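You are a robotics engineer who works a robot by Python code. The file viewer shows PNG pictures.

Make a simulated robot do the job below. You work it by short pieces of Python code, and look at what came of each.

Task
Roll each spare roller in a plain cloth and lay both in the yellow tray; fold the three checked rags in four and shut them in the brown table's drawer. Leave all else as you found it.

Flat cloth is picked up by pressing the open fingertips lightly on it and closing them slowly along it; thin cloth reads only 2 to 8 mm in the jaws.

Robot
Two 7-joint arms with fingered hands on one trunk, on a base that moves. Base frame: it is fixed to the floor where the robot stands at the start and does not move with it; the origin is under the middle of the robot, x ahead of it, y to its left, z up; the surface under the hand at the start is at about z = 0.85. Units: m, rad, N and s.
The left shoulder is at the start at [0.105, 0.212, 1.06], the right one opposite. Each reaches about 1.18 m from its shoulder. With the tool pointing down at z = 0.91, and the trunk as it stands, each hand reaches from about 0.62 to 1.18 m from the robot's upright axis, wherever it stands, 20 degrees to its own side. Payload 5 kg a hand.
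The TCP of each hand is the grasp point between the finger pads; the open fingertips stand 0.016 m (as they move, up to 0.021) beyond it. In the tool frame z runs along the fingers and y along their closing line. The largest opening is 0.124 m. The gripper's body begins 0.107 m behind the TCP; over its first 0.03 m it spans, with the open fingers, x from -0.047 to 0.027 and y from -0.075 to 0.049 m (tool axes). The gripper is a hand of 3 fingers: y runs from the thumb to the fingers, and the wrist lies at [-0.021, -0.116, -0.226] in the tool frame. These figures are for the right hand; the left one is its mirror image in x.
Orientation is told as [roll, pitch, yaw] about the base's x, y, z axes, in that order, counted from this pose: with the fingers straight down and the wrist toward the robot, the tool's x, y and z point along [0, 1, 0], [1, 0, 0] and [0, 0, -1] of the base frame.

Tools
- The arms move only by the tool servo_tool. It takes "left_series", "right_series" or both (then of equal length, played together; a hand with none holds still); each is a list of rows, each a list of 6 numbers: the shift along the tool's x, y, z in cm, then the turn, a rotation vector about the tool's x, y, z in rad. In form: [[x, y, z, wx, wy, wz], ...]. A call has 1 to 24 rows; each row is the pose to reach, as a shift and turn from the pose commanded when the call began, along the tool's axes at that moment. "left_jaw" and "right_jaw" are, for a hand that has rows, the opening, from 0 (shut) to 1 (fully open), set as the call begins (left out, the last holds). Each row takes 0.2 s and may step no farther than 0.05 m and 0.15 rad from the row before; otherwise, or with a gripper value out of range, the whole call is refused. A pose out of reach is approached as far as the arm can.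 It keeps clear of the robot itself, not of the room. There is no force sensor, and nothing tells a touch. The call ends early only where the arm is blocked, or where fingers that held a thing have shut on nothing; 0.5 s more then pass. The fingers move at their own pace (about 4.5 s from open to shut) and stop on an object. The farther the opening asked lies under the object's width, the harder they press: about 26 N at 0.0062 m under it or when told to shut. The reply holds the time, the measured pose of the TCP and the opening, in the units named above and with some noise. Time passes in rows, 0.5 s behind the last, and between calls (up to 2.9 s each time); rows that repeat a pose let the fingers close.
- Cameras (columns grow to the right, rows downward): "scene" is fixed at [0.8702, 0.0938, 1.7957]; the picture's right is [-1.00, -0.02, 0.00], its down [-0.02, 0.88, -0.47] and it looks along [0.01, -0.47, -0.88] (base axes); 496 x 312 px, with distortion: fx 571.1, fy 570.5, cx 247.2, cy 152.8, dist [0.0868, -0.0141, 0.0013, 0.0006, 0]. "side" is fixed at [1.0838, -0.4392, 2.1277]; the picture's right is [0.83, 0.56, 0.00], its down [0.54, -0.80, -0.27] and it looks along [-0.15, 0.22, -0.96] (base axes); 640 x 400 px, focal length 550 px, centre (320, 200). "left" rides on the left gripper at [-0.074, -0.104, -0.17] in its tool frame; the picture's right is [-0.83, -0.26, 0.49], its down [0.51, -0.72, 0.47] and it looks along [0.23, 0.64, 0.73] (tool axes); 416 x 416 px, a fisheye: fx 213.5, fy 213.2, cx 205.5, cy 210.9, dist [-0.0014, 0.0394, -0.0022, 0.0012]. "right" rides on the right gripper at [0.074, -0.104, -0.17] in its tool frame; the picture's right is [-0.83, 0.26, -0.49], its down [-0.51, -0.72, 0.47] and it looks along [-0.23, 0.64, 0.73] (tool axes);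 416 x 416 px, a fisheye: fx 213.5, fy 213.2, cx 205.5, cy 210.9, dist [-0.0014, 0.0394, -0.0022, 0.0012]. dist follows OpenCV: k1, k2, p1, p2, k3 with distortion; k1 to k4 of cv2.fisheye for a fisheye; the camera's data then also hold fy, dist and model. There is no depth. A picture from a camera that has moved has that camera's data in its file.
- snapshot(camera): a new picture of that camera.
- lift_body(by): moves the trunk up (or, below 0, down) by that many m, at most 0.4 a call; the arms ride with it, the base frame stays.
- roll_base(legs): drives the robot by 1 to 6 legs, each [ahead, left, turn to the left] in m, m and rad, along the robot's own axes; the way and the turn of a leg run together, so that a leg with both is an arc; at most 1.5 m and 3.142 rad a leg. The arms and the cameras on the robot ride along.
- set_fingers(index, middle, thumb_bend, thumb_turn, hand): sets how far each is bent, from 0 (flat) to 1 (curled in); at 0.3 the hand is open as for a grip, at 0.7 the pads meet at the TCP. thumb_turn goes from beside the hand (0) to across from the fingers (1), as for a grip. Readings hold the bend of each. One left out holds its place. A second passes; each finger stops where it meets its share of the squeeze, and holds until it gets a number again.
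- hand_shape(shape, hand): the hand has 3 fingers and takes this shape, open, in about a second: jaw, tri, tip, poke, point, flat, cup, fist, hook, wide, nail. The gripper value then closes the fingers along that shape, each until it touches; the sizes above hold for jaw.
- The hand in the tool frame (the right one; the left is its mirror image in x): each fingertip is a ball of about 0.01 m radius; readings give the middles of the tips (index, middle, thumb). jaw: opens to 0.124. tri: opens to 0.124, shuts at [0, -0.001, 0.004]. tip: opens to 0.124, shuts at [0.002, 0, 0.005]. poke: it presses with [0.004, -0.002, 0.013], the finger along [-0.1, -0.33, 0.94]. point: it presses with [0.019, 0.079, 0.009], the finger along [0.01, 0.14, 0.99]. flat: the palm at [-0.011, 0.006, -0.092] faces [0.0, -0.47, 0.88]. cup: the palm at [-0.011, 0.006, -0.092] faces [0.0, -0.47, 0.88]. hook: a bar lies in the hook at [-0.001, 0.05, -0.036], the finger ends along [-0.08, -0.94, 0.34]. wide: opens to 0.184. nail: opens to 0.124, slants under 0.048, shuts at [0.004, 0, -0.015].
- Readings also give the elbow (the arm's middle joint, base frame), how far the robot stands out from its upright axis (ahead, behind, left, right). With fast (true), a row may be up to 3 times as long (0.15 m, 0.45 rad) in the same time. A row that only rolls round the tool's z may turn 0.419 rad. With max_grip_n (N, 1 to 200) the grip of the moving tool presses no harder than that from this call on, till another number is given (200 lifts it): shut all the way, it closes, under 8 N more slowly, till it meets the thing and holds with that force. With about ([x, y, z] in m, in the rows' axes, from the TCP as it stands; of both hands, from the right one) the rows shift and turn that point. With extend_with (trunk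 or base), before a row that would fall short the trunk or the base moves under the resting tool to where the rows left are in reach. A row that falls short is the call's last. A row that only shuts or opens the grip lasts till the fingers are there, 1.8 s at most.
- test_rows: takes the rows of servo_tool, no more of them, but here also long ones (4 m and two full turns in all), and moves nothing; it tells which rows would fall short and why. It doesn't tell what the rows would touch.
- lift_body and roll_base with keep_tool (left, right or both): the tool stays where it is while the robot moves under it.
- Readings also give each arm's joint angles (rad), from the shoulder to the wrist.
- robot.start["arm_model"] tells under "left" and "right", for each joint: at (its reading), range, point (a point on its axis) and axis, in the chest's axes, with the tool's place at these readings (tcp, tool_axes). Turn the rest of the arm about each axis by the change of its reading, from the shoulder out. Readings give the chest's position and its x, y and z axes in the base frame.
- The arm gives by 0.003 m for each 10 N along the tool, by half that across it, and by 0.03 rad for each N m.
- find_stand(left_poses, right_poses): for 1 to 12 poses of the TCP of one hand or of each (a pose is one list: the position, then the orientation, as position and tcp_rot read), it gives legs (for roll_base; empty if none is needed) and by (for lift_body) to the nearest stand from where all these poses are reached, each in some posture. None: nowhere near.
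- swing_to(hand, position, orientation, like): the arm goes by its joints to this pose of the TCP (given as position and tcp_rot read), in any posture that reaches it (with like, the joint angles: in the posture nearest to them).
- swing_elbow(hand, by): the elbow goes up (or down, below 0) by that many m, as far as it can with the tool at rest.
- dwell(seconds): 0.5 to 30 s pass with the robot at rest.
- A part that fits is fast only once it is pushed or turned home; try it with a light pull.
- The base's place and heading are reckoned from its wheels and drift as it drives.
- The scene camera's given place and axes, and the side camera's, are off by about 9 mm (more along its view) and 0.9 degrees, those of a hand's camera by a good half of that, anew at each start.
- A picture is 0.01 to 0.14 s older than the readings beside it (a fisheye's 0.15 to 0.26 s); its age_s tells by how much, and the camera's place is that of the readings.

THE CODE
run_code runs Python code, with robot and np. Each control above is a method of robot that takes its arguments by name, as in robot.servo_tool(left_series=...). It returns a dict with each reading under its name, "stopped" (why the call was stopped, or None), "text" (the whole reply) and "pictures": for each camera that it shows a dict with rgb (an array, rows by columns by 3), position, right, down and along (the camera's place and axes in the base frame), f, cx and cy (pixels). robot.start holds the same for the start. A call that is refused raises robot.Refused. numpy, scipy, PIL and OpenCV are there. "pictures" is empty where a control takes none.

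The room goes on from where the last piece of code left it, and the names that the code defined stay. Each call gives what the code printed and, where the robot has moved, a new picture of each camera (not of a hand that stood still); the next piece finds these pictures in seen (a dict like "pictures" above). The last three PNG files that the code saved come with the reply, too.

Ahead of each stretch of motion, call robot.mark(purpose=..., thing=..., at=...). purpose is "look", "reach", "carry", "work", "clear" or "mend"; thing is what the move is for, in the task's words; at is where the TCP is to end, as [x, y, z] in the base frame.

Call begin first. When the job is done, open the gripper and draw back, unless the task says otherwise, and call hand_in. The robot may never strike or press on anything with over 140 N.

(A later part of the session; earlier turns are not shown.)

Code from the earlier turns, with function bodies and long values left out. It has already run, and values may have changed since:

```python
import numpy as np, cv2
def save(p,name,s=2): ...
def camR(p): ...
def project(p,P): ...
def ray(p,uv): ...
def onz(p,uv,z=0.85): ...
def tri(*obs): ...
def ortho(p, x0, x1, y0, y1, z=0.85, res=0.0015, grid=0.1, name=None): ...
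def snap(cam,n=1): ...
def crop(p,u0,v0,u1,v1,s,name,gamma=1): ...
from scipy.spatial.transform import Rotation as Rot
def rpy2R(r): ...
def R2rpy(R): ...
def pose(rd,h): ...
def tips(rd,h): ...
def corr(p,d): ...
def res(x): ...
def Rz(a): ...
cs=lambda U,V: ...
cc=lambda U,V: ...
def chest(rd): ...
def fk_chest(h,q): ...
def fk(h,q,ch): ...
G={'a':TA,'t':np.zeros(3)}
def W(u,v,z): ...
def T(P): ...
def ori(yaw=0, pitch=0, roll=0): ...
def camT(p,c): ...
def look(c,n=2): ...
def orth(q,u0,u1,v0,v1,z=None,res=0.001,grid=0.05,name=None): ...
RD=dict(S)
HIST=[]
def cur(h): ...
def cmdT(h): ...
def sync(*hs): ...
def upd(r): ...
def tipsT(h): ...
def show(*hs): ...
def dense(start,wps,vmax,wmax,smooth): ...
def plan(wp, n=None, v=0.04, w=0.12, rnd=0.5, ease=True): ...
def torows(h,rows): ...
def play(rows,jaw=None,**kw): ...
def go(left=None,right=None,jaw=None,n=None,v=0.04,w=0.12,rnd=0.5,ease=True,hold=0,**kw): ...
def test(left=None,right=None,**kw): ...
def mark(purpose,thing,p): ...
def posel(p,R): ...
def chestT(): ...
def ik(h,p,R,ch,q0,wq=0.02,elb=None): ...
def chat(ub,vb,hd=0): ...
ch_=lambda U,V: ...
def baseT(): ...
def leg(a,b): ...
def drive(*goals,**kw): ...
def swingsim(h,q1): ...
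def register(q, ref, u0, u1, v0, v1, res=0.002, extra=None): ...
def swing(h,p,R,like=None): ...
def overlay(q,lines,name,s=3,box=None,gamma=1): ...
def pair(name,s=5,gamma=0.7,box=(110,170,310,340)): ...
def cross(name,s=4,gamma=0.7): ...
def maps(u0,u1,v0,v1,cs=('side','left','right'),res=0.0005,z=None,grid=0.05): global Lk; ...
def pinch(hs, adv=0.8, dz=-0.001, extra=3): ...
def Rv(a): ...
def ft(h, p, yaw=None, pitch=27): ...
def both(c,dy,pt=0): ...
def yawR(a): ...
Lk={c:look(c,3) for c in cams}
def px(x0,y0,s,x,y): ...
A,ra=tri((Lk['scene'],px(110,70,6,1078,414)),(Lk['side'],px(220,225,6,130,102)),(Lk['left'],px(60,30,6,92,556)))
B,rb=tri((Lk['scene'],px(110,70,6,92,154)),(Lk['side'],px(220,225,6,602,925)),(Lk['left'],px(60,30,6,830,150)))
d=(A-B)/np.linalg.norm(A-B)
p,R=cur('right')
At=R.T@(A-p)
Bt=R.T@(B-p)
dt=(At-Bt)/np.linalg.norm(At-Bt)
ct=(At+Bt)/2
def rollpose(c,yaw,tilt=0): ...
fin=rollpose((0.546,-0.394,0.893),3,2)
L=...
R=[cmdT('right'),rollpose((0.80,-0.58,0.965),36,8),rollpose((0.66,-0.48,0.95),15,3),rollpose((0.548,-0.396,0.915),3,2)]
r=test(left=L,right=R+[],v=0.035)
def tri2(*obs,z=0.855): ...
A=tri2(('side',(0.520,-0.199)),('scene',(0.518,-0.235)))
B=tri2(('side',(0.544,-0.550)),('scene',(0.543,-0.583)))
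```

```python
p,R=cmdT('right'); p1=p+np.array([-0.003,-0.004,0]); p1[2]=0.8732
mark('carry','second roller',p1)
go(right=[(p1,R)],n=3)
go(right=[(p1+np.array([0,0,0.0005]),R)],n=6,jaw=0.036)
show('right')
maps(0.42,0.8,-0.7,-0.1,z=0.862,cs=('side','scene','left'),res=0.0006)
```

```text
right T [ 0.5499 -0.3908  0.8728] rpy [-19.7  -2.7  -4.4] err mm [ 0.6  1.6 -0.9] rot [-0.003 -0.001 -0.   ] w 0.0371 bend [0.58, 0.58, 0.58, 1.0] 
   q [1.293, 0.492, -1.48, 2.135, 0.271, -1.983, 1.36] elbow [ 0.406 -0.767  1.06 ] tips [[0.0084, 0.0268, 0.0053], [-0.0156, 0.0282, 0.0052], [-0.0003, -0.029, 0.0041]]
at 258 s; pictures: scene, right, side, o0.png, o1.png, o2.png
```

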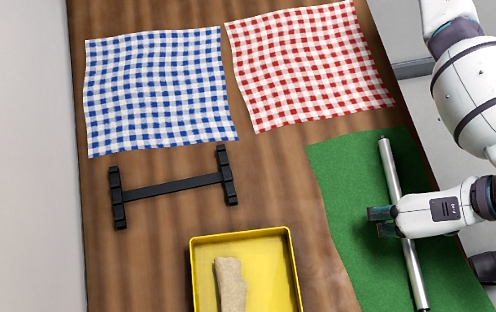

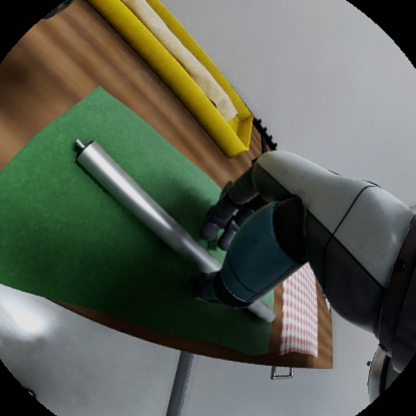

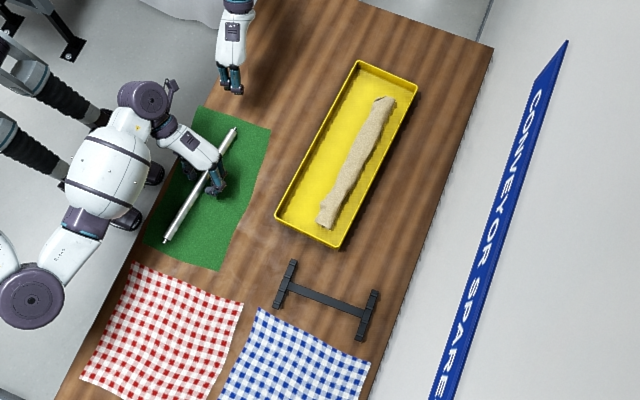

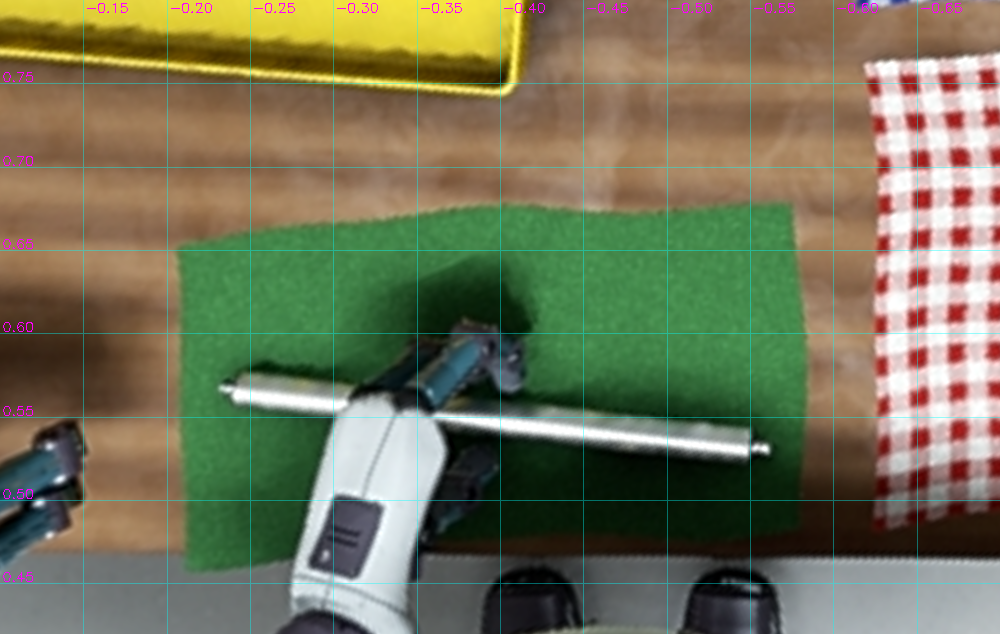

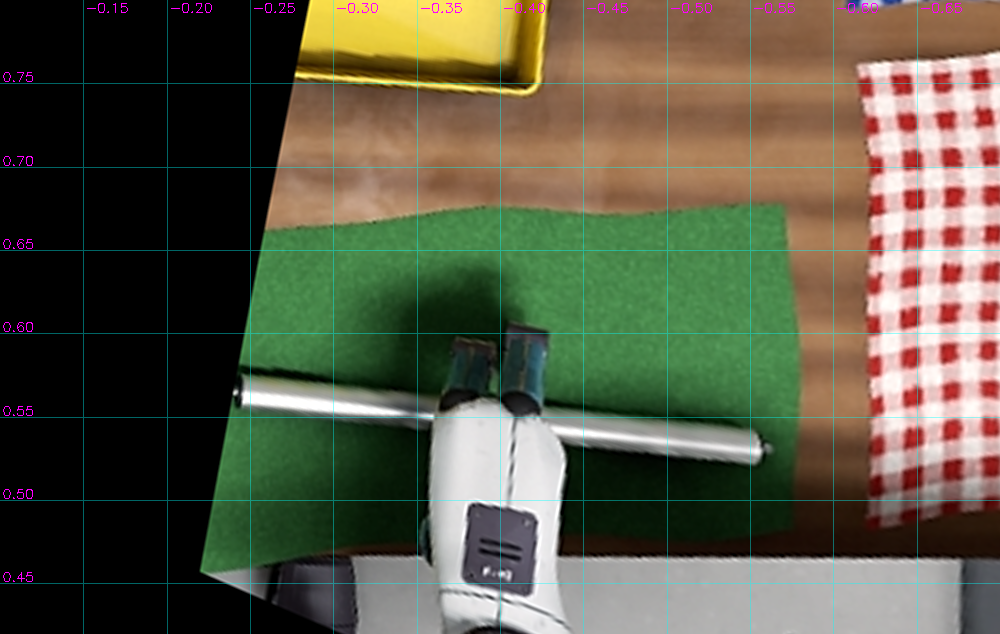

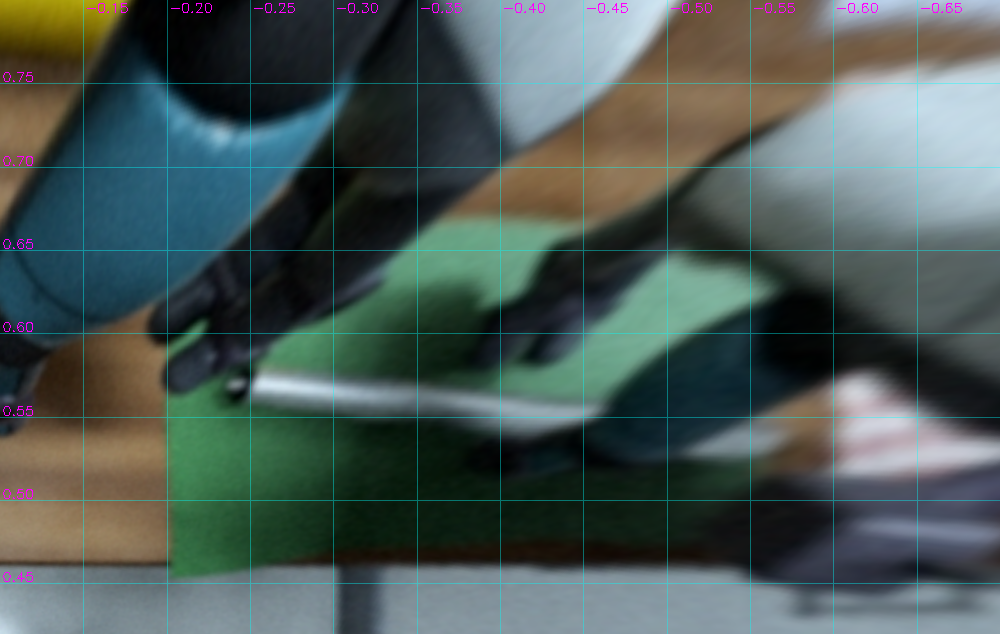

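```python
Ra=ori(-6.3,1.5); Rb=ori(3.3,1.5)
mark('mend','second roller',(0.549,-0.394,0.8695))
go(right=[((0.546,-0.396,0.873),ori(-6,1,-4)),((0.546,-0.396,0.8675),Ra)],jaw=0.03,n=5)
go(right=[((0.547,-0.396,0.8675),Ra)],jaw=0.010,n=4)
show('right')
go(right=[((0.547,-0.396,0.876),Ra),((0.549,-0.393,0.876),Rb),((0.549,-0.393,0.8698),Rb)],n=6,rnd=0.15)
show('right')
maps(0.42,0.8,-0.7,-0.1,z=0.862,cs=('side','scene'),res=0.0006)
```

```text
right T [ 0.5469 -0.3948  0.8685] rpy [ 0.1 -1.5 -6.4] err mm [-0.1  1.2  1. ] rot [ 0.002 -0.    -0.002] w 0.0157 bend [0.65, 0.65, 0.65, 1.0] 
   q [1.183, 0.66, -1.354, 2.232, 0.291, -1.682, 1.494] elbow [ 0.35  -0.838  1.052] tips [[0.0082, 0.0166, 0.005], [-0.0147, 0.0177, 0.0039], [-0.0001, -0.0182, 0.0033]]
right T [ 0.5498 -0.3914  0.8699] rpy [ 0.2 -1.5  3.3] err mm [0.8 1.6 0.1] rot [ 0.003  0.    -0.   ] w 0.0158 bend [0.65, 0.65, 0.65, 1.0] 
   q [1.21, 0.703, -1.372, 2.238, 0.328, -1.541, 1.372] elbow [ 0.348 -0.855  1.067] tips [[0.0082, 0.0166, 0.005], [-0.0147, 0.0177, 0.0039], [-0.0001, -0.0182, 0.0033]]
at 263 s; pictures: scene, right, side, o0.png, o1.png
```

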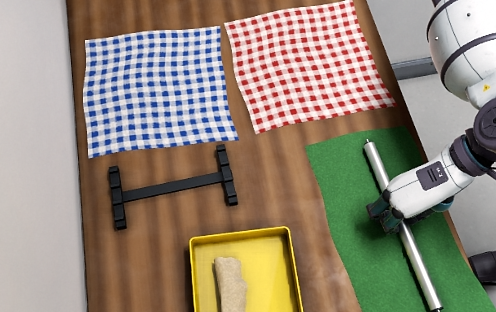

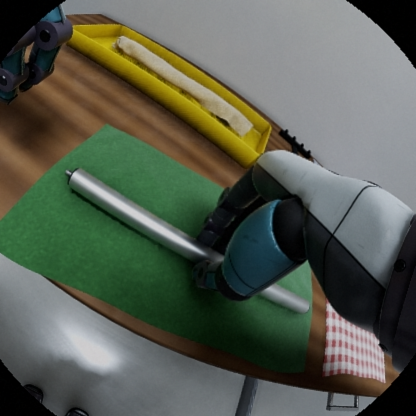

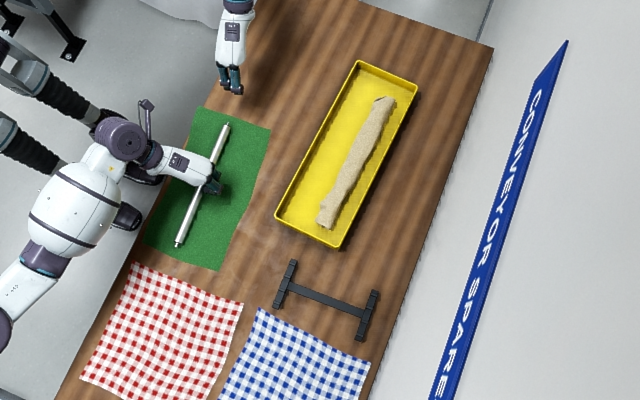

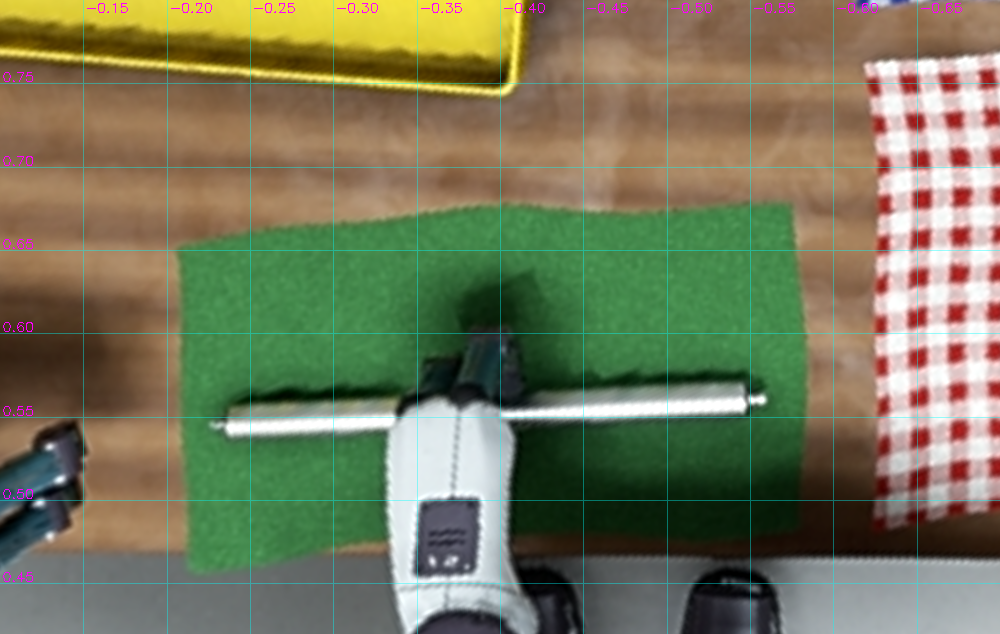

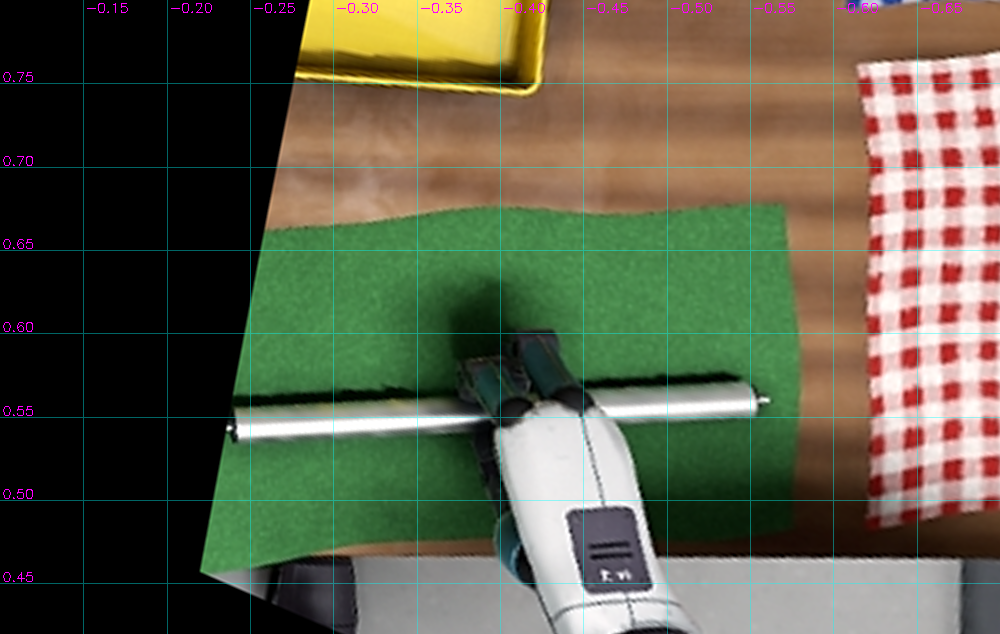

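```python
for i,h in enumerate(HIST):
    t=h.get('time',None)
    if t is None: print([k for k in h][:40]); break
    if 160<t<186:
        s='%.1f '%t
        for hh in('left','right'):
            p,R=pose(h,hh); s+=' | %s %s w%.4f b%s'%(T(p).round(4),np.degrees(R2rpy(Rz(G['a']).T@R)).round(1),h[hh+'_gripper_width'],h[hh+'_bend'])
        print(s)
```

```text
['stopped', 'text', 'clock', 'left_position', 'left_tcp_rot', 'left_gripper_width', 'left_shape', 'left_bend', 'left_fingertips', 'left_joint angles', 'left_elbow', 'right_position', 'right_tcp_rot', 'right_gripper_width', 'right_shape', 'right_bend', 'right_fingertips', 'right_joint angles', 'right_elbow', 'trunk travel left (down, up)', 'robot x, y, heading', 'stands out', 'chest position', 'chest axes', 'pictures', 'arm_model']
at 263 s; pictures: none, as the robot has not moved
```

```python
for i,h in enumerate(HIST):
    t=h['clock']
    if 160<t<186:
        s='%.1f '%t
        for hh in('left','right'):
            p,R=pose(h,hh); s+=' | %s %s w%.4f %s'%(T(p).round(4),np.degrees(R2rpy(Rz(G['a']).T@R)).round(1),h[hh+'_gripper_width'],h[hh+'_shape'])
        print(s); print('      ',h['left_fingertips'],h['right_fingertips'])
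```

```text
161.7  | [ 0.5211 -0.2659  0.95  ] [ -0.   -1.2 -89.9] w0.0067 fingers | [ 0.5156 -0.5684  0.9505] [-0.1 -1.  90. ] w0.0056 fingers
       [[-0.0087, -0.006, 0.0007], [0.0149, 0.0324, 0.0055], [0.0084, 0.0083, -0.0032]] [[0.0091, -0.0052, 0.0025], [-0.016, 0.0331, 0.0052], [-0.0058, 0.0084, -0.0026]]
162.6  | [ 0.5202 -0.2658  0.9506] [ -0.1  -1.2 -89.9] w0.1098 tip | [ 0.5155 -0.5687  0.9502] [ 0.  -1.  89.9] w0.0056 fingers
       [[-0.0036, 0.0661, 0.0043], [0.0129, -0.0049, -0.053], [0.0029, -0.0671, 0.0038]] [[0.0091, -0.0052, 0.0025], [-0.016, 0.0331, 0.0052], [-0.0058, 0.0084, -0.0026]]
163.5  | [ 0.5203 -0.2659  0.9504] [ -0.1  -1.2 -89.9] w0.1132 tip | [ 0.5156 -0.5687  0.9502] [ 0.  -1.  89.9] w0.1075 tip
       [[-0.0012, 0.0665, 0.0037], [0.0128, -0.0031, -0.0566], [-0.0006, -0.0722, 0.002]] [[0.0029, 0.067, 0.0042], [-0.0128, -0.0045, -0.0529], [-0.0015, -0.0631, 0.004]]
169.2  | [ 0.5171 -0.292   0.8695] [ -0.1  -0.6 -90. ] w0.0362 tip | [ 0.5232 -0.5357  0.8691] [ 0.2 -0.5 89.9] w0.0360 tip
       [[-0.0007, 0.0277, 0.0048], [0.0126, -0.0038, -0.0569], [0.0004, -0.03, 0.0047]] [[0.0017, 0.0284, 0.0049], [-0.0132, -0.0052, -0.0564], [-0.0004, -0.0301, 0.0043]]
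171.0  | [ 0.5199 -0.2916  0.8703] [ -0.1  -0.6 -90. ] w0.0000 tip | [ 0.5289 -0.5359  0.8686] [ 0.2 -0.5 89.9] w0.0000 tip
       [[-0.0038, 0.0079, 0.0063], [0.0129, -0.0042, -0.0577], [0.0001, -0.0109, 0.0051]] [[0.0025, 0.0068, 0.0062], [-0.0131, -0.0052, -0.0576], [0.0001, -0.0111, 0.0042]]
172.5  | [ 0.5403 -0.2896  0.9052] [ -8.1  -0.2 -90. ] w0.0000 tip | [ 0.5382 -0.5376  0.9055] [ 7.9  0.1 90. ] w0.0000 tip
       [[-0.0035, 0.0069, 0.0058], [0.0136, -0.0026, -0.0717], [0.0005, -0.0096, 0.0057]] [[0.0025, 0.0068, 0.0062], [-0.0121, -0.0031, -0.07], [-0.0001, -0.0103, 0.0044]]
177.6  | [ 0.6281 -0.2886  0.8859] [-37.8   0.  -89.9] w0.0000 tip | [ 0.6231 -0.5386  0.8859] [37.9  0.1 89.8] w0.0000 tip
       [[-0.0036, 0.0065, 0.006], [0.0136, -0.0026, -0.0717], [0.0022, -0.0107, 0.0048]] [[0.0025, 0.0068, 0.0062], [-0.0121, -0.0031, -0.07], [-0.0003, -0.0111, 0.0035]]
180.5  | [ 0.6448 -0.2886  0.8776] [-37.9   0.  -89.9] w0.0000 tip | [ 0.6398 -0.5388  0.8759] [37.9  0.1 89.8] w0.0000 tip
       [[-0.0036, 0.0065, 0.006], [0.0136, -0.0026, -0.0717], [0.0022, -0.0107, 0.0048]] [[0.0025, 0.0068, 0.0062], [-0.0121, -0.0031, -0.07], [-0.0003, -0.0111, 0.0035]]
182.2  | [ 0.6461 -0.2888  0.8773] [-37.9   0.  -89.9] w0.0198 tip | [ 0.6411 -0.5394  0.8757] [37.9  0.1 89.8] w0.0207 tip
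       [[-0.0029, 0.0126, 0.0022], [0.0127, -0.005, -0.0615], [-0.0011, -0.0132, 0.0022]] [[0.0024, 0.0215, 0.0054], [-0.0132, -0.0042, -0.0573], [0.0001, -0.0224, 0.0047]]
183.6  | [ 0.6719 -0.2884  0.9245] [-25.    1.8 -85.6] w0.0221 tip | [ 0.6674 -0.5392  0.9238] [25.1  2.3 85.6] w0.0207 tip
       [[-0.0021, 0.0196, 0.0055], [0.0133, -0.0039, -0.057], [0.0, -0.0222, 0.0032]] [[0.0024, 0.0215, 0.0054], [-0.0132, -0.0042, -0.0573], [0.0001, -0.0224, 0.0047]]
at 263 s; pictures: none, as the robot has not moved
```

```python
mark('clear','second roller',(0.545,-0.40,0.915))
go(right=[((0.549,-0.393,0.871),Rb)],jaw=0.034,n=3)
go(right=[((0.547,-0.397,0.915),ori(8,1))],n=3)
upd(robot.hand_shape(shape='tip',hand='left')); upd(robot.hand_shape(shape='tip',hand='right'))
PL=np.array([0.477,-0.265,0.8675]); PR=np.array([0.481,-0.52,0.866]); OL=ori(-87,0.8); OR=ori(91,0.8)
L=[((0.51,-0.16,0.93),ori(-78,1)),((0.48,-0.255,0.915),OL),(PL+[0,0,0.017],OL)]
R=[((0.52,-0.47,0.925),ori(45,1)),((0.484,-0.518,0.915),ori(86,1)),(PR+[0,0,0.017],OR)]
r=test(left=L,right=R,n=16)
if 'fall short' not in r['text']:
    mark('reach','green cloth',(PL+PR)/2)
    go(left=L,right=R,n=16,jaw=0.036)
show(); print(tipsT('left'),tipsT('right'))
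maps(0.42,0.72,-0.65,-0.15,z=0.853,cs=('side','left','right'),res=0.0005)
```

```text
16 rows: every row is in reach
left fingertips at the last pose, as now bent (base frame): [[0.541, -0.227, 0.883], [0.534, -0.151, 0.94], [0.504, -0.088, 0.881]]
right fingertips at the last pose, as now bent (base frame): [[0.563, -0.337, 0.881], [0.593, -0.407, 0.938], [0.595, -0.475, 0.879]]
left T [ 0.4766 -0.2658  0.8848] rpy [ -0.1  -0.7 -86.9] err mm [-0.4 -0.8  0.3] rot [0.002 0.002 0.002] w 0.0355 bend [0.58, 0.93, 0.59, 1.0] 
   q [1.018, 0.953, -1.014, 2.18, 1.372, -1.072, -0.525] elbow [0.248 0.224 1.089] tips [[-0.0006, 0.028, 0.0041], [0.0126, -0.0027, -0.0564], [0.0002, -0.0287, 0.0044]]
right T [ 0.4818 -0.5191  0.883 ] rpy [-0.1 -0.7 91. ] err mm [0.8 0.9 0. ] rot [-0.002 -0.002  0.   ] w 0.0322 bend [0.58, 0.93, 0.59, 1.0] 
   q [1.431, 1.134, -1.499, 2.138, 1.641, -0.841, -0.761] elbow [ 0.257 -0.991  1.206] tips [[0.0016, 0.0268, 0.0059], [-0.013, -0.0041, -0.0572], [0.0005, -0.029, 0.0044]]
[[ 0.4775 -0.2939  0.881 ]
 [ 0.4891 -0.2618  0.9411]
 [ 0.4752 -0.2372  0.8801]] [[ 0.4797 -0.4922  0.8774]
 [ 0.4947 -0.5236  0.9402]
 [ 0.4818 -0.548   0.8783]]
at 271 s; pictures: scene, right, left, side, o0.png, o1.png, o2.png
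```

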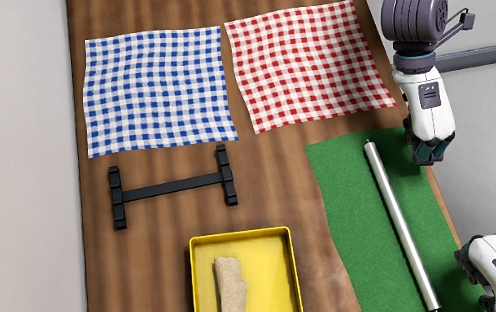

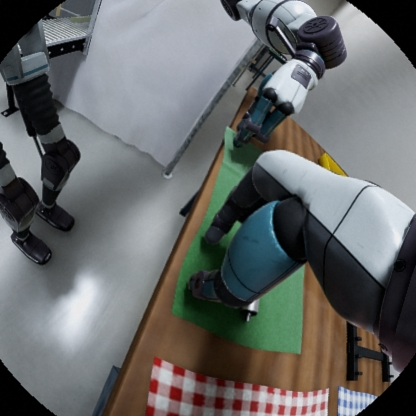

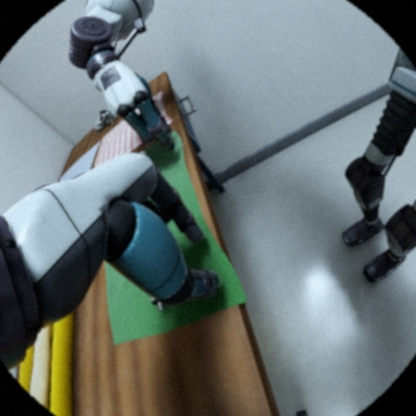

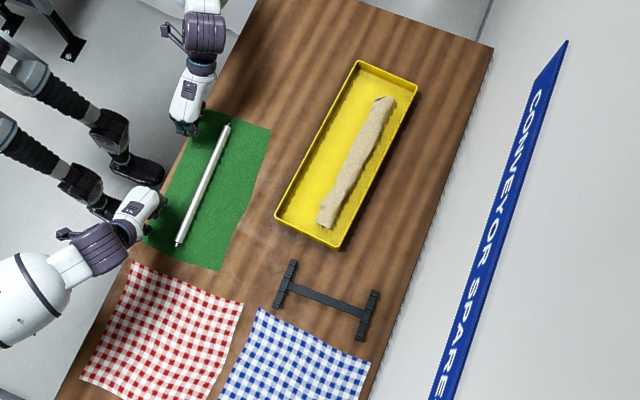

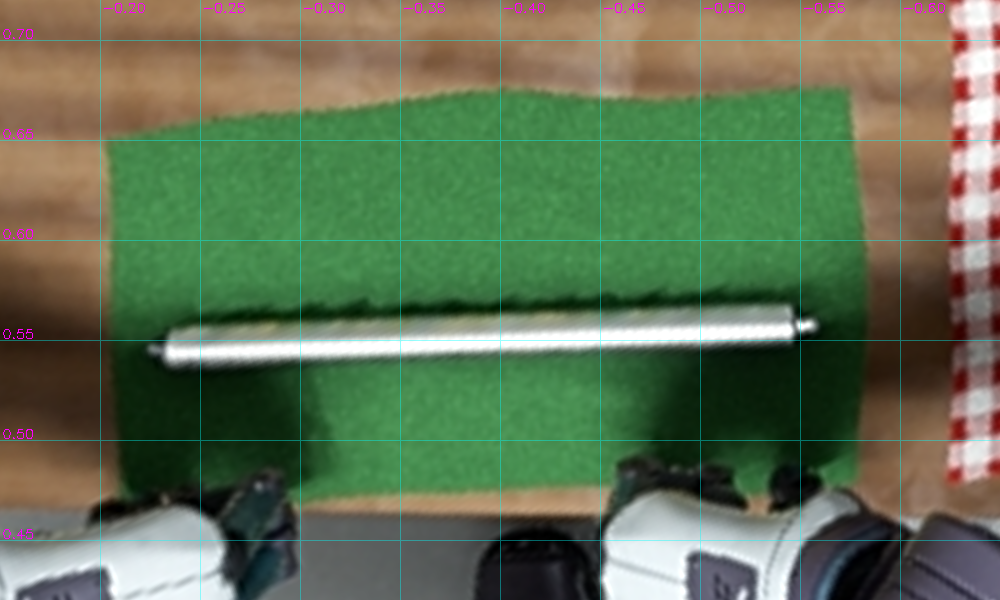

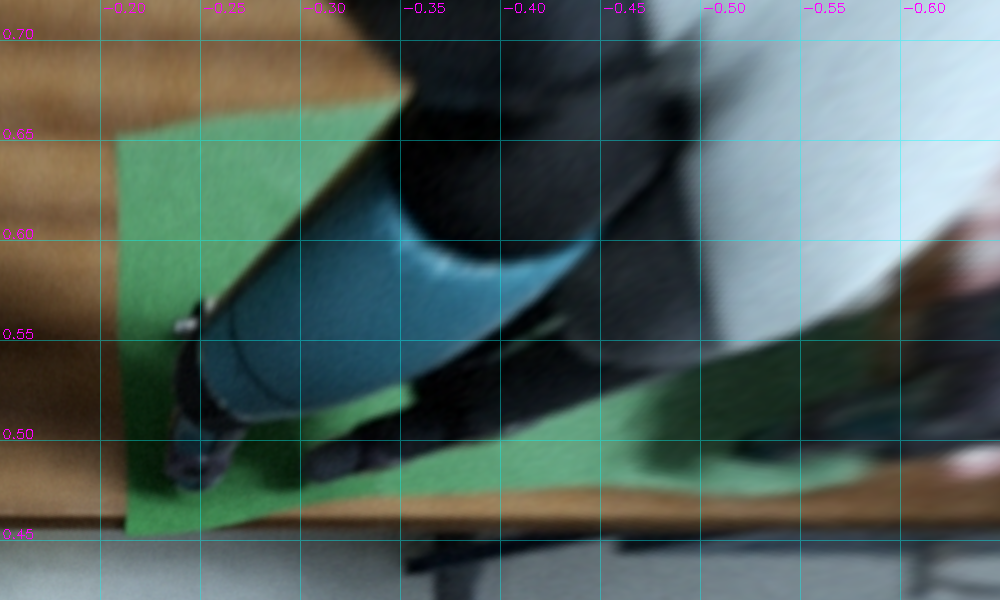

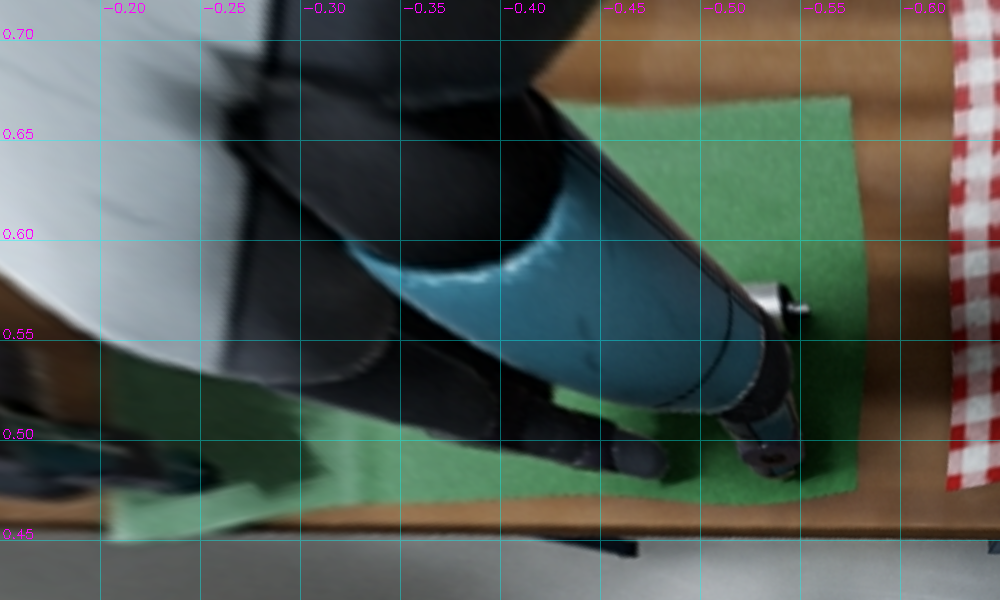

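```python
PL=np.array([0.476,-0.265,0.8678]); PR=np.array([0.4775,-0.52,0.8662])
mark('work','green cloth',(0.50,-0.392,0.905))
go(left=[(PL,OL)],right=[(PR,OR)],n=3)
go(left=[(PL+[0.003,0,0],OL)],right=[(PR+[0.004,0,0],OR)],n=7,ease=False,jaw=0.0)
show()
go(left=[(PL+[0.006,0.001,0.018],OL),((0.499,-0.261,0.903),Rv(8)@OL)],right=[(PR+[0.008,-0.001,0.018],OR),((0.503,-0.524,0.902),Rv(8)@OR)],n=5)
show()
maps(0.42,0.72,-0.65,-0.15,z=0.86,cs=('side','left','right'),res=0.0005)
```

```text
left T [ 0.4783 -0.2659  0.869 ] rpy [ -0.1  -0.8 -86.9] err mm [-0.7 -0.9  1.2] rot [-0.     0.002  0.002] w 0.0 bend [0.69, 1.0, 0.7, 1.0] 
   q [1.0, 0.946, -1.023, 2.157, 1.358, -1.056, -0.548] elbow [0.247 0.221 1.082] tips [[-0.005, 0.0062, 0.0062], [0.0126, -0.0029, -0.0712], [0.0007, -0.0062, 0.0039]]
right T [ 0.4814 -0.5182  0.8685] rpy [-0.1 -0.6 91. ] err mm [-0.1  1.8  2.3] rot [-0.004 -0.002  0.   ] w 0.0 bend [0.69, 1.0, 0.7, 1.0] 
   q [1.408, 1.124, -1.504, 2.124, 1.625, -0.829, -0.768] elbow [ 0.258 -0.988  1.199] tips [[0.0044, 0.0051, 0.0049], [-0.0135, -0.0029, -0.0714], [-0.0038, -0.0083, 0.0033]]
left T [ 0.4986 -0.2616  0.9031] rpy [ -8.1  -0.6 -86.8] err mm [-0.4 -0.6  0.1] rot [-0.004  0.001  0.002] w 0.0005 bend [0.69, 0.99, 0.69, 1.0] 
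   q [1.094, 0.909, -1.007, 2.066, 1.55, -1.176, -0.55] elbow [0.276 0.21  1.092] tips [[-0.0042, 0.0076, 0.0052], [0.0118, -0.004, -0.0682], [0.0014, -0.0085, 0.0013]]
right T [ 0.504  -0.5228  0.9018] rpy [ 7.9 -0.7 91.1] err mm [ 1.   1.2 -0.2] rot [-0.004 -0.002  0.004] w 0.0 bend [0.71, 1.0, 0.7, 1.0] 
   q [1.487, 1.079, -1.484, 2.023, 1.829, -0.976, -0.801] elbow [ 0.284 -0.977  1.207] tips [[0.005, 0.0, 0.0038], [-0.0135, -0.0029, -0.0714], [-0.0088, -0.0061, 0.0021]]
at 278 s; pictures: scene, right, left, side, o0.png, o1.png, o2.png
```

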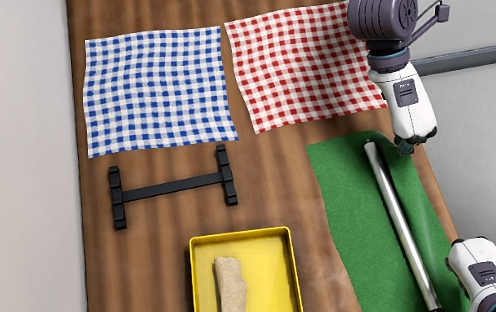

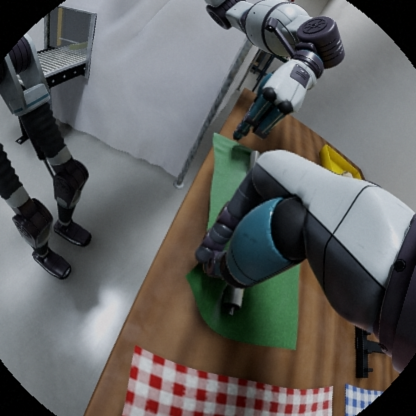

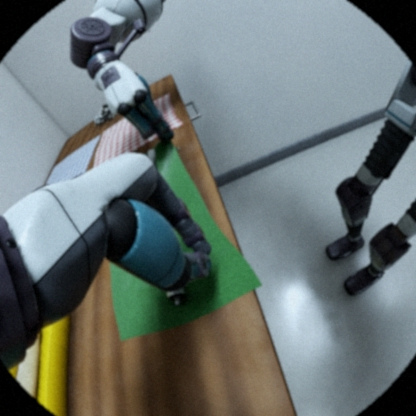

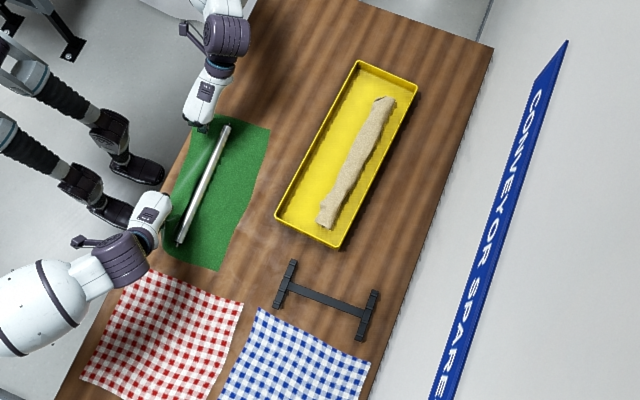

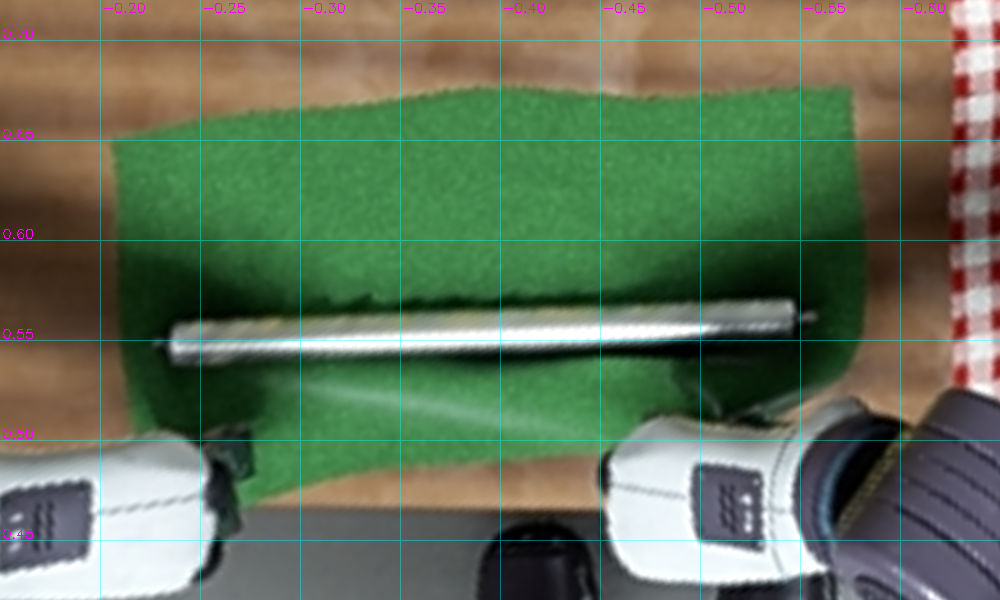

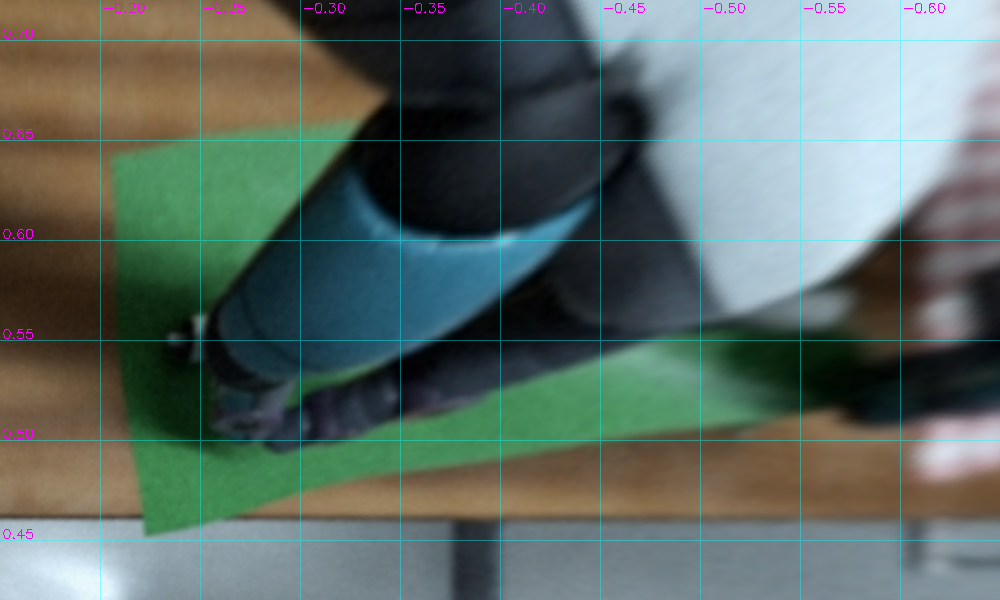

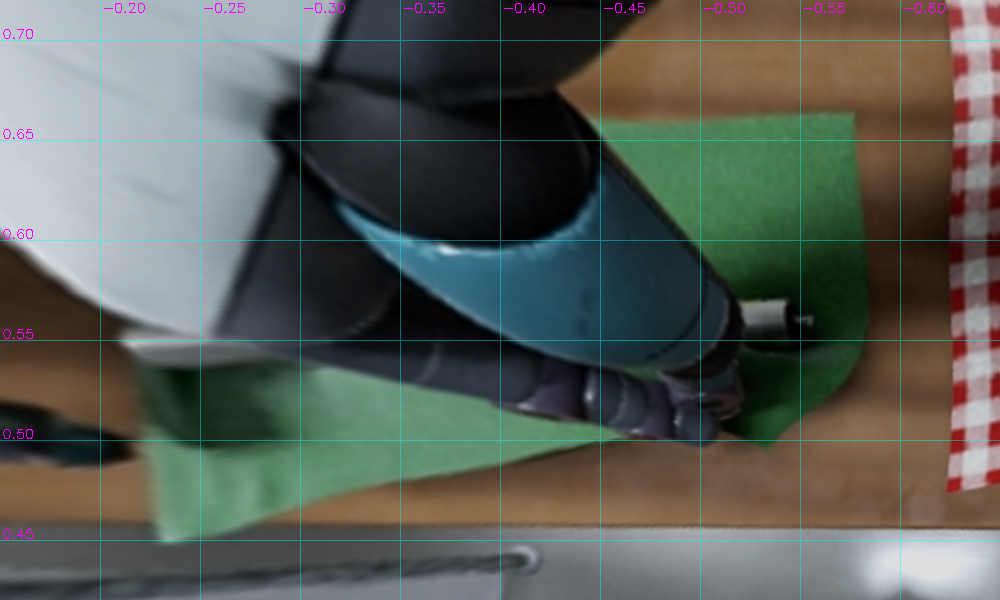

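```python
OL=ori(-84,0.3); PL=np.array([0.4775,-0.264,0.8664])
mark('mend','green cloth',PL)
go(left=[((0.482,-0.262,0.888),OL),(PL+[0,0,0.008],OL)],right=[((0.493,-0.521,0.888),Rv(3)@OR),((0.487,-0.518,0.879),OR)],n=8,jaw={'left':0.042})
go(left=[(PL,OL)],n=2)
show('left')
go(left=[(PL+[0.003,-0.006,0],OL)],n=8,ease=False,jaw=0.0)
show('left')
mark('work','green cloth',(0.50,-0.392,0.903))
go(left=[(PL+[0.005,-0.004,0.018],OL),((0.499,-0.265,0.903),Rv(8)@ori(-87,0.5))],right=[((0.489,-0.519,0.886),OR),((0.503,-0.524,0.902),Rv(8)@OR)],n=5)
show()
maps(0.42,0.72,-0.65,-0.15,z=0.86,cs=('side','left','right'),res=0.0005)
```

```text
left T [ 0.478  -0.2652  0.8689] rpy [ -0.2  -0.4 -83.9] err mm [ 0.5 -1.2  2.5] rot [-0.002  0.004  0.001] w 0.0432 bend [0.55, 0.93, 0.55, 1.0] 
   q [1.002, 0.955, -1.03, 2.173, 1.318, -1.04, -0.476] elbow [0.244 0.224 1.084] tips [[-0.001, 0.0309, 0.0049], [0.0125, -0.0035, -0.0571], [-0.0005, -0.0324, 0.0035]]
left T [ 0.48   -0.2701  0.8692] rpy [ -0.2  -0.5 -84. ] err mm [-0.5 -0.1  2.8] rot [-0.004  0.004  0.   ] w 0.0 bend [0.66, 1.0, 0.7, 1.0] 
   q [1.005, 0.942, -1.03, 2.168, 1.316, -1.044, -0.471] elbow [0.247 0.22  1.081] tips [[-0.0027, 0.0086, 0.0064], [0.012, -0.0027, -0.071], [0.0015, -0.009, 0.0035]]
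left T [ 0.4986 -0.2655  0.9035] rpy [ -7.9  -0.3 -86.8] err mm [-0.4 -0.5  0.5] rot [-0.004 -0.002  0.003] w 0.0 bend [0.66, 1.0, 0.7, 1.0] 
   q [1.093, 0.899, -1.004, 2.07, 1.534, -1.183, -0.536] elbow [0.278 0.206 1.089] tips [[-0.0027, 0.0086, 0.0064], [0.012, -0.0027, -0.071], [0.0015, -0.009, 0.0035]]
right T [ 0.5037 -0.5226  0.9017] rpy [ 7.8 -0.9 90.9] err mm [ 0.7  1.4 -0.3] rot [-0.001 -0.004  0.   ] w 0.0 bend [0.69, 0.95, 0.71, 1.0] 
   q [1.473, 1.08, -1.468, 2.025, 1.824, -0.979, -0.799] elbow [ 0.282 -0.978  1.205] tips [[0.0078, 0.0042, 0.005], [-0.0126, -0.0041, -0.0609], [-0.0049, -0.0075, 0.0025]]
at 287 s; pictures: scene, left, side, o0.png, o1.png, o2.png
```

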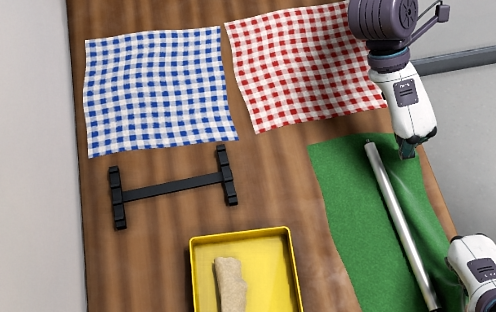

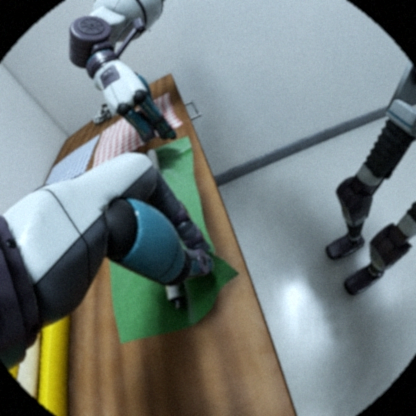

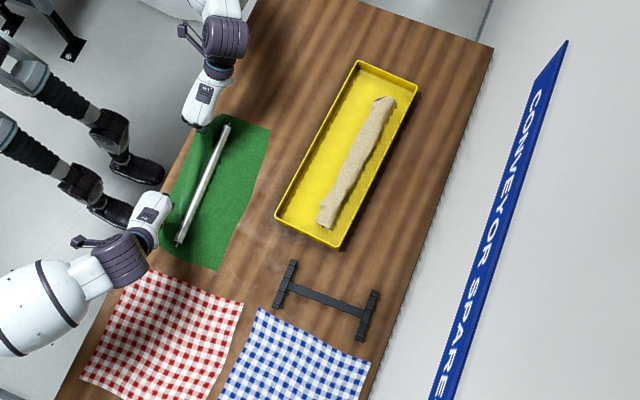

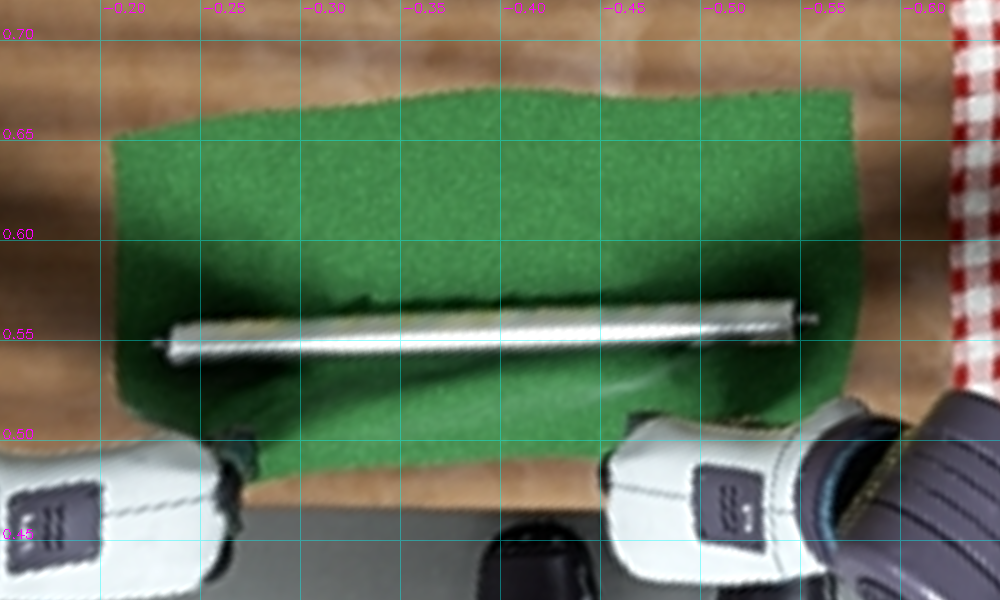

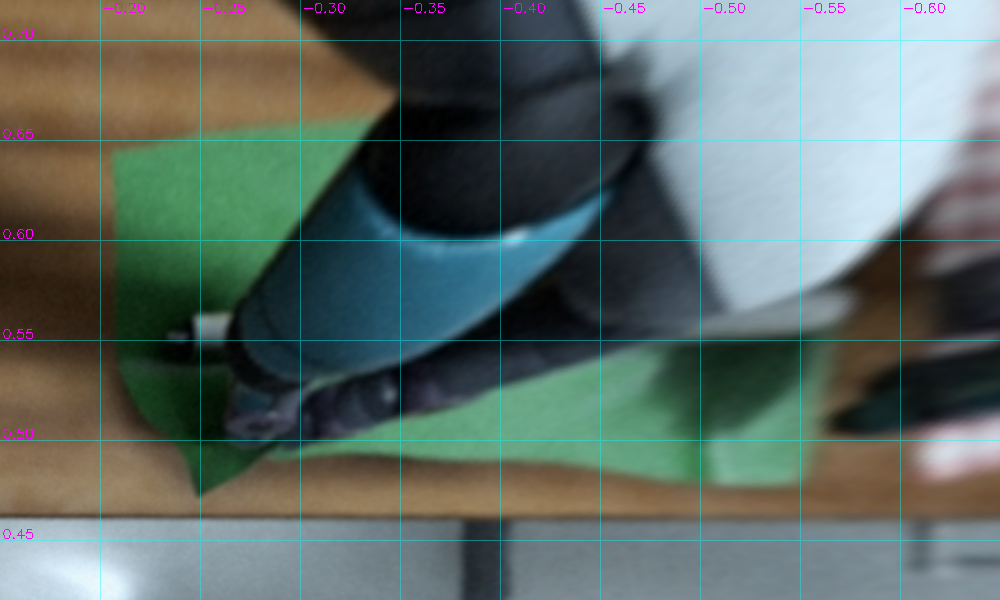

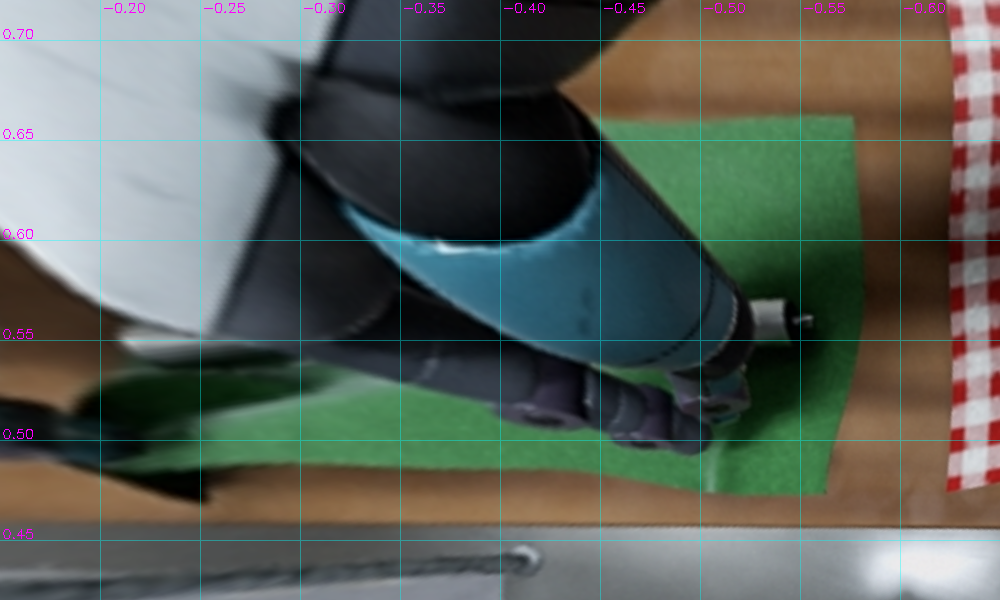

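```python
OR=ori(86,0.8); PR=np.array([0.484,-0.511,0.8660])
mark('mend','green cloth',PR)
go(right=[((0.488,-0.513,0.888),OR),(PR+[0,0,0.008],OR)],left=[((0.493,-0.266,0.892),Rv(4)@ori(-87,0.5)),((0.489,-0.267,0.884),Rv(2)@ori(-87,0.5))],n=8,jaw={'right':0.042})
go(right=[(PR,OR)],n=2)
show('right')
go(right=[(PR+[0.0,0.004,0],OR)],n=8,ease=False,jaw=0.0,max_grip_n=12)
show('right')
mark('work','green cloth',(0.50,-0.392,0.903))
go(left=[((0.491,-0.266,0.889),Rv(3)@ori(-87,0.5)),((0.499,-0.265,0.903),Rv(8)@ori(-87,0.5))],right=[(PR+[0.005,0.003,0.018],OR),((0.506,-0.511,0.902),Rv(8)@ori(90,0.5))],n=5)
show()
maps(0.42,0.72,-0.65,-0.15,z=0.86,cs=('side','left','right'),res=0.0005)
```

```text
right T [ 0.485  -0.5096  0.8684] rpy [-0.1 -0.7 86.1] err mm [1.  1.4 2.4] rot [-0.002 -0.002  0.001] w 0.043 bend [0.55, 0.93, 0.55, 1.0] 
   q [1.426, 1.121, -1.531, 2.142, 1.548, -0.78, -0.63] elbow [ 0.261 -0.988  1.2  ] tips [[0.0012, 0.0309, 0.0047], [-0.0129, -0.004, -0.0572], [-0.0001, -0.0327, 0.0029]]
right T [ 0.4849 -0.506   0.8688] rpy [-0.1 -0.5 86.1] err mm [0.9 1.  2.8] rot [-0.005 -0.001  0.001] w 0.0 bend [0.67, 1.0, 0.7, 1.0] 
   q [1.428, 1.114, -1.529, 2.143, 1.536, -0.784, -0.616] elbow [ 0.264 -0.986  1.199] tips [[0.0035, 0.0062, 0.006], [-0.0132, -0.002, -0.0719], [-0.0004, -0.0122, 0.0035]]
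left T [ 0.4995 -0.2662  0.9033] rpy [ -7.8  -0.1 -86.7] err mm [ 0.5 -1.2  0.3] rot [-0.    -0.003  0.004] w 0.0 bend [0.66, 1.0, 0.7, 1.0] 
   q [1.098, 0.899, -1.011, 2.068, 1.532, -1.18, -0.534] elbow [0.279 0.206 1.091] tips [[-0.0028, 0.0087, 0.006], [0.012, -0.0027, -0.071], [0.0015, -0.009, 0.0035]]
right T [ 0.5071 -0.5093  0.9021] rpy [ 8.  -0.5 90.1] err mm [1.1 1.7 0.1] rot [0.    0.    0.003] w 0.0 bend [0.67, 1.0, 0.7, 1.0] 
   q [1.48, 1.054, -1.475, 2.025, 1.798, -0.97, -0.75] elbow [ 0.293 -0.971  1.202] tips [[0.0035, 0.0062, 0.006], [-0.0132, -0.002, -0.0719], [-0.0004, -0.0122, 0.0035]]
at 295 s; pictures: scene, right, side, o0.png, o1.png, o2.png
```

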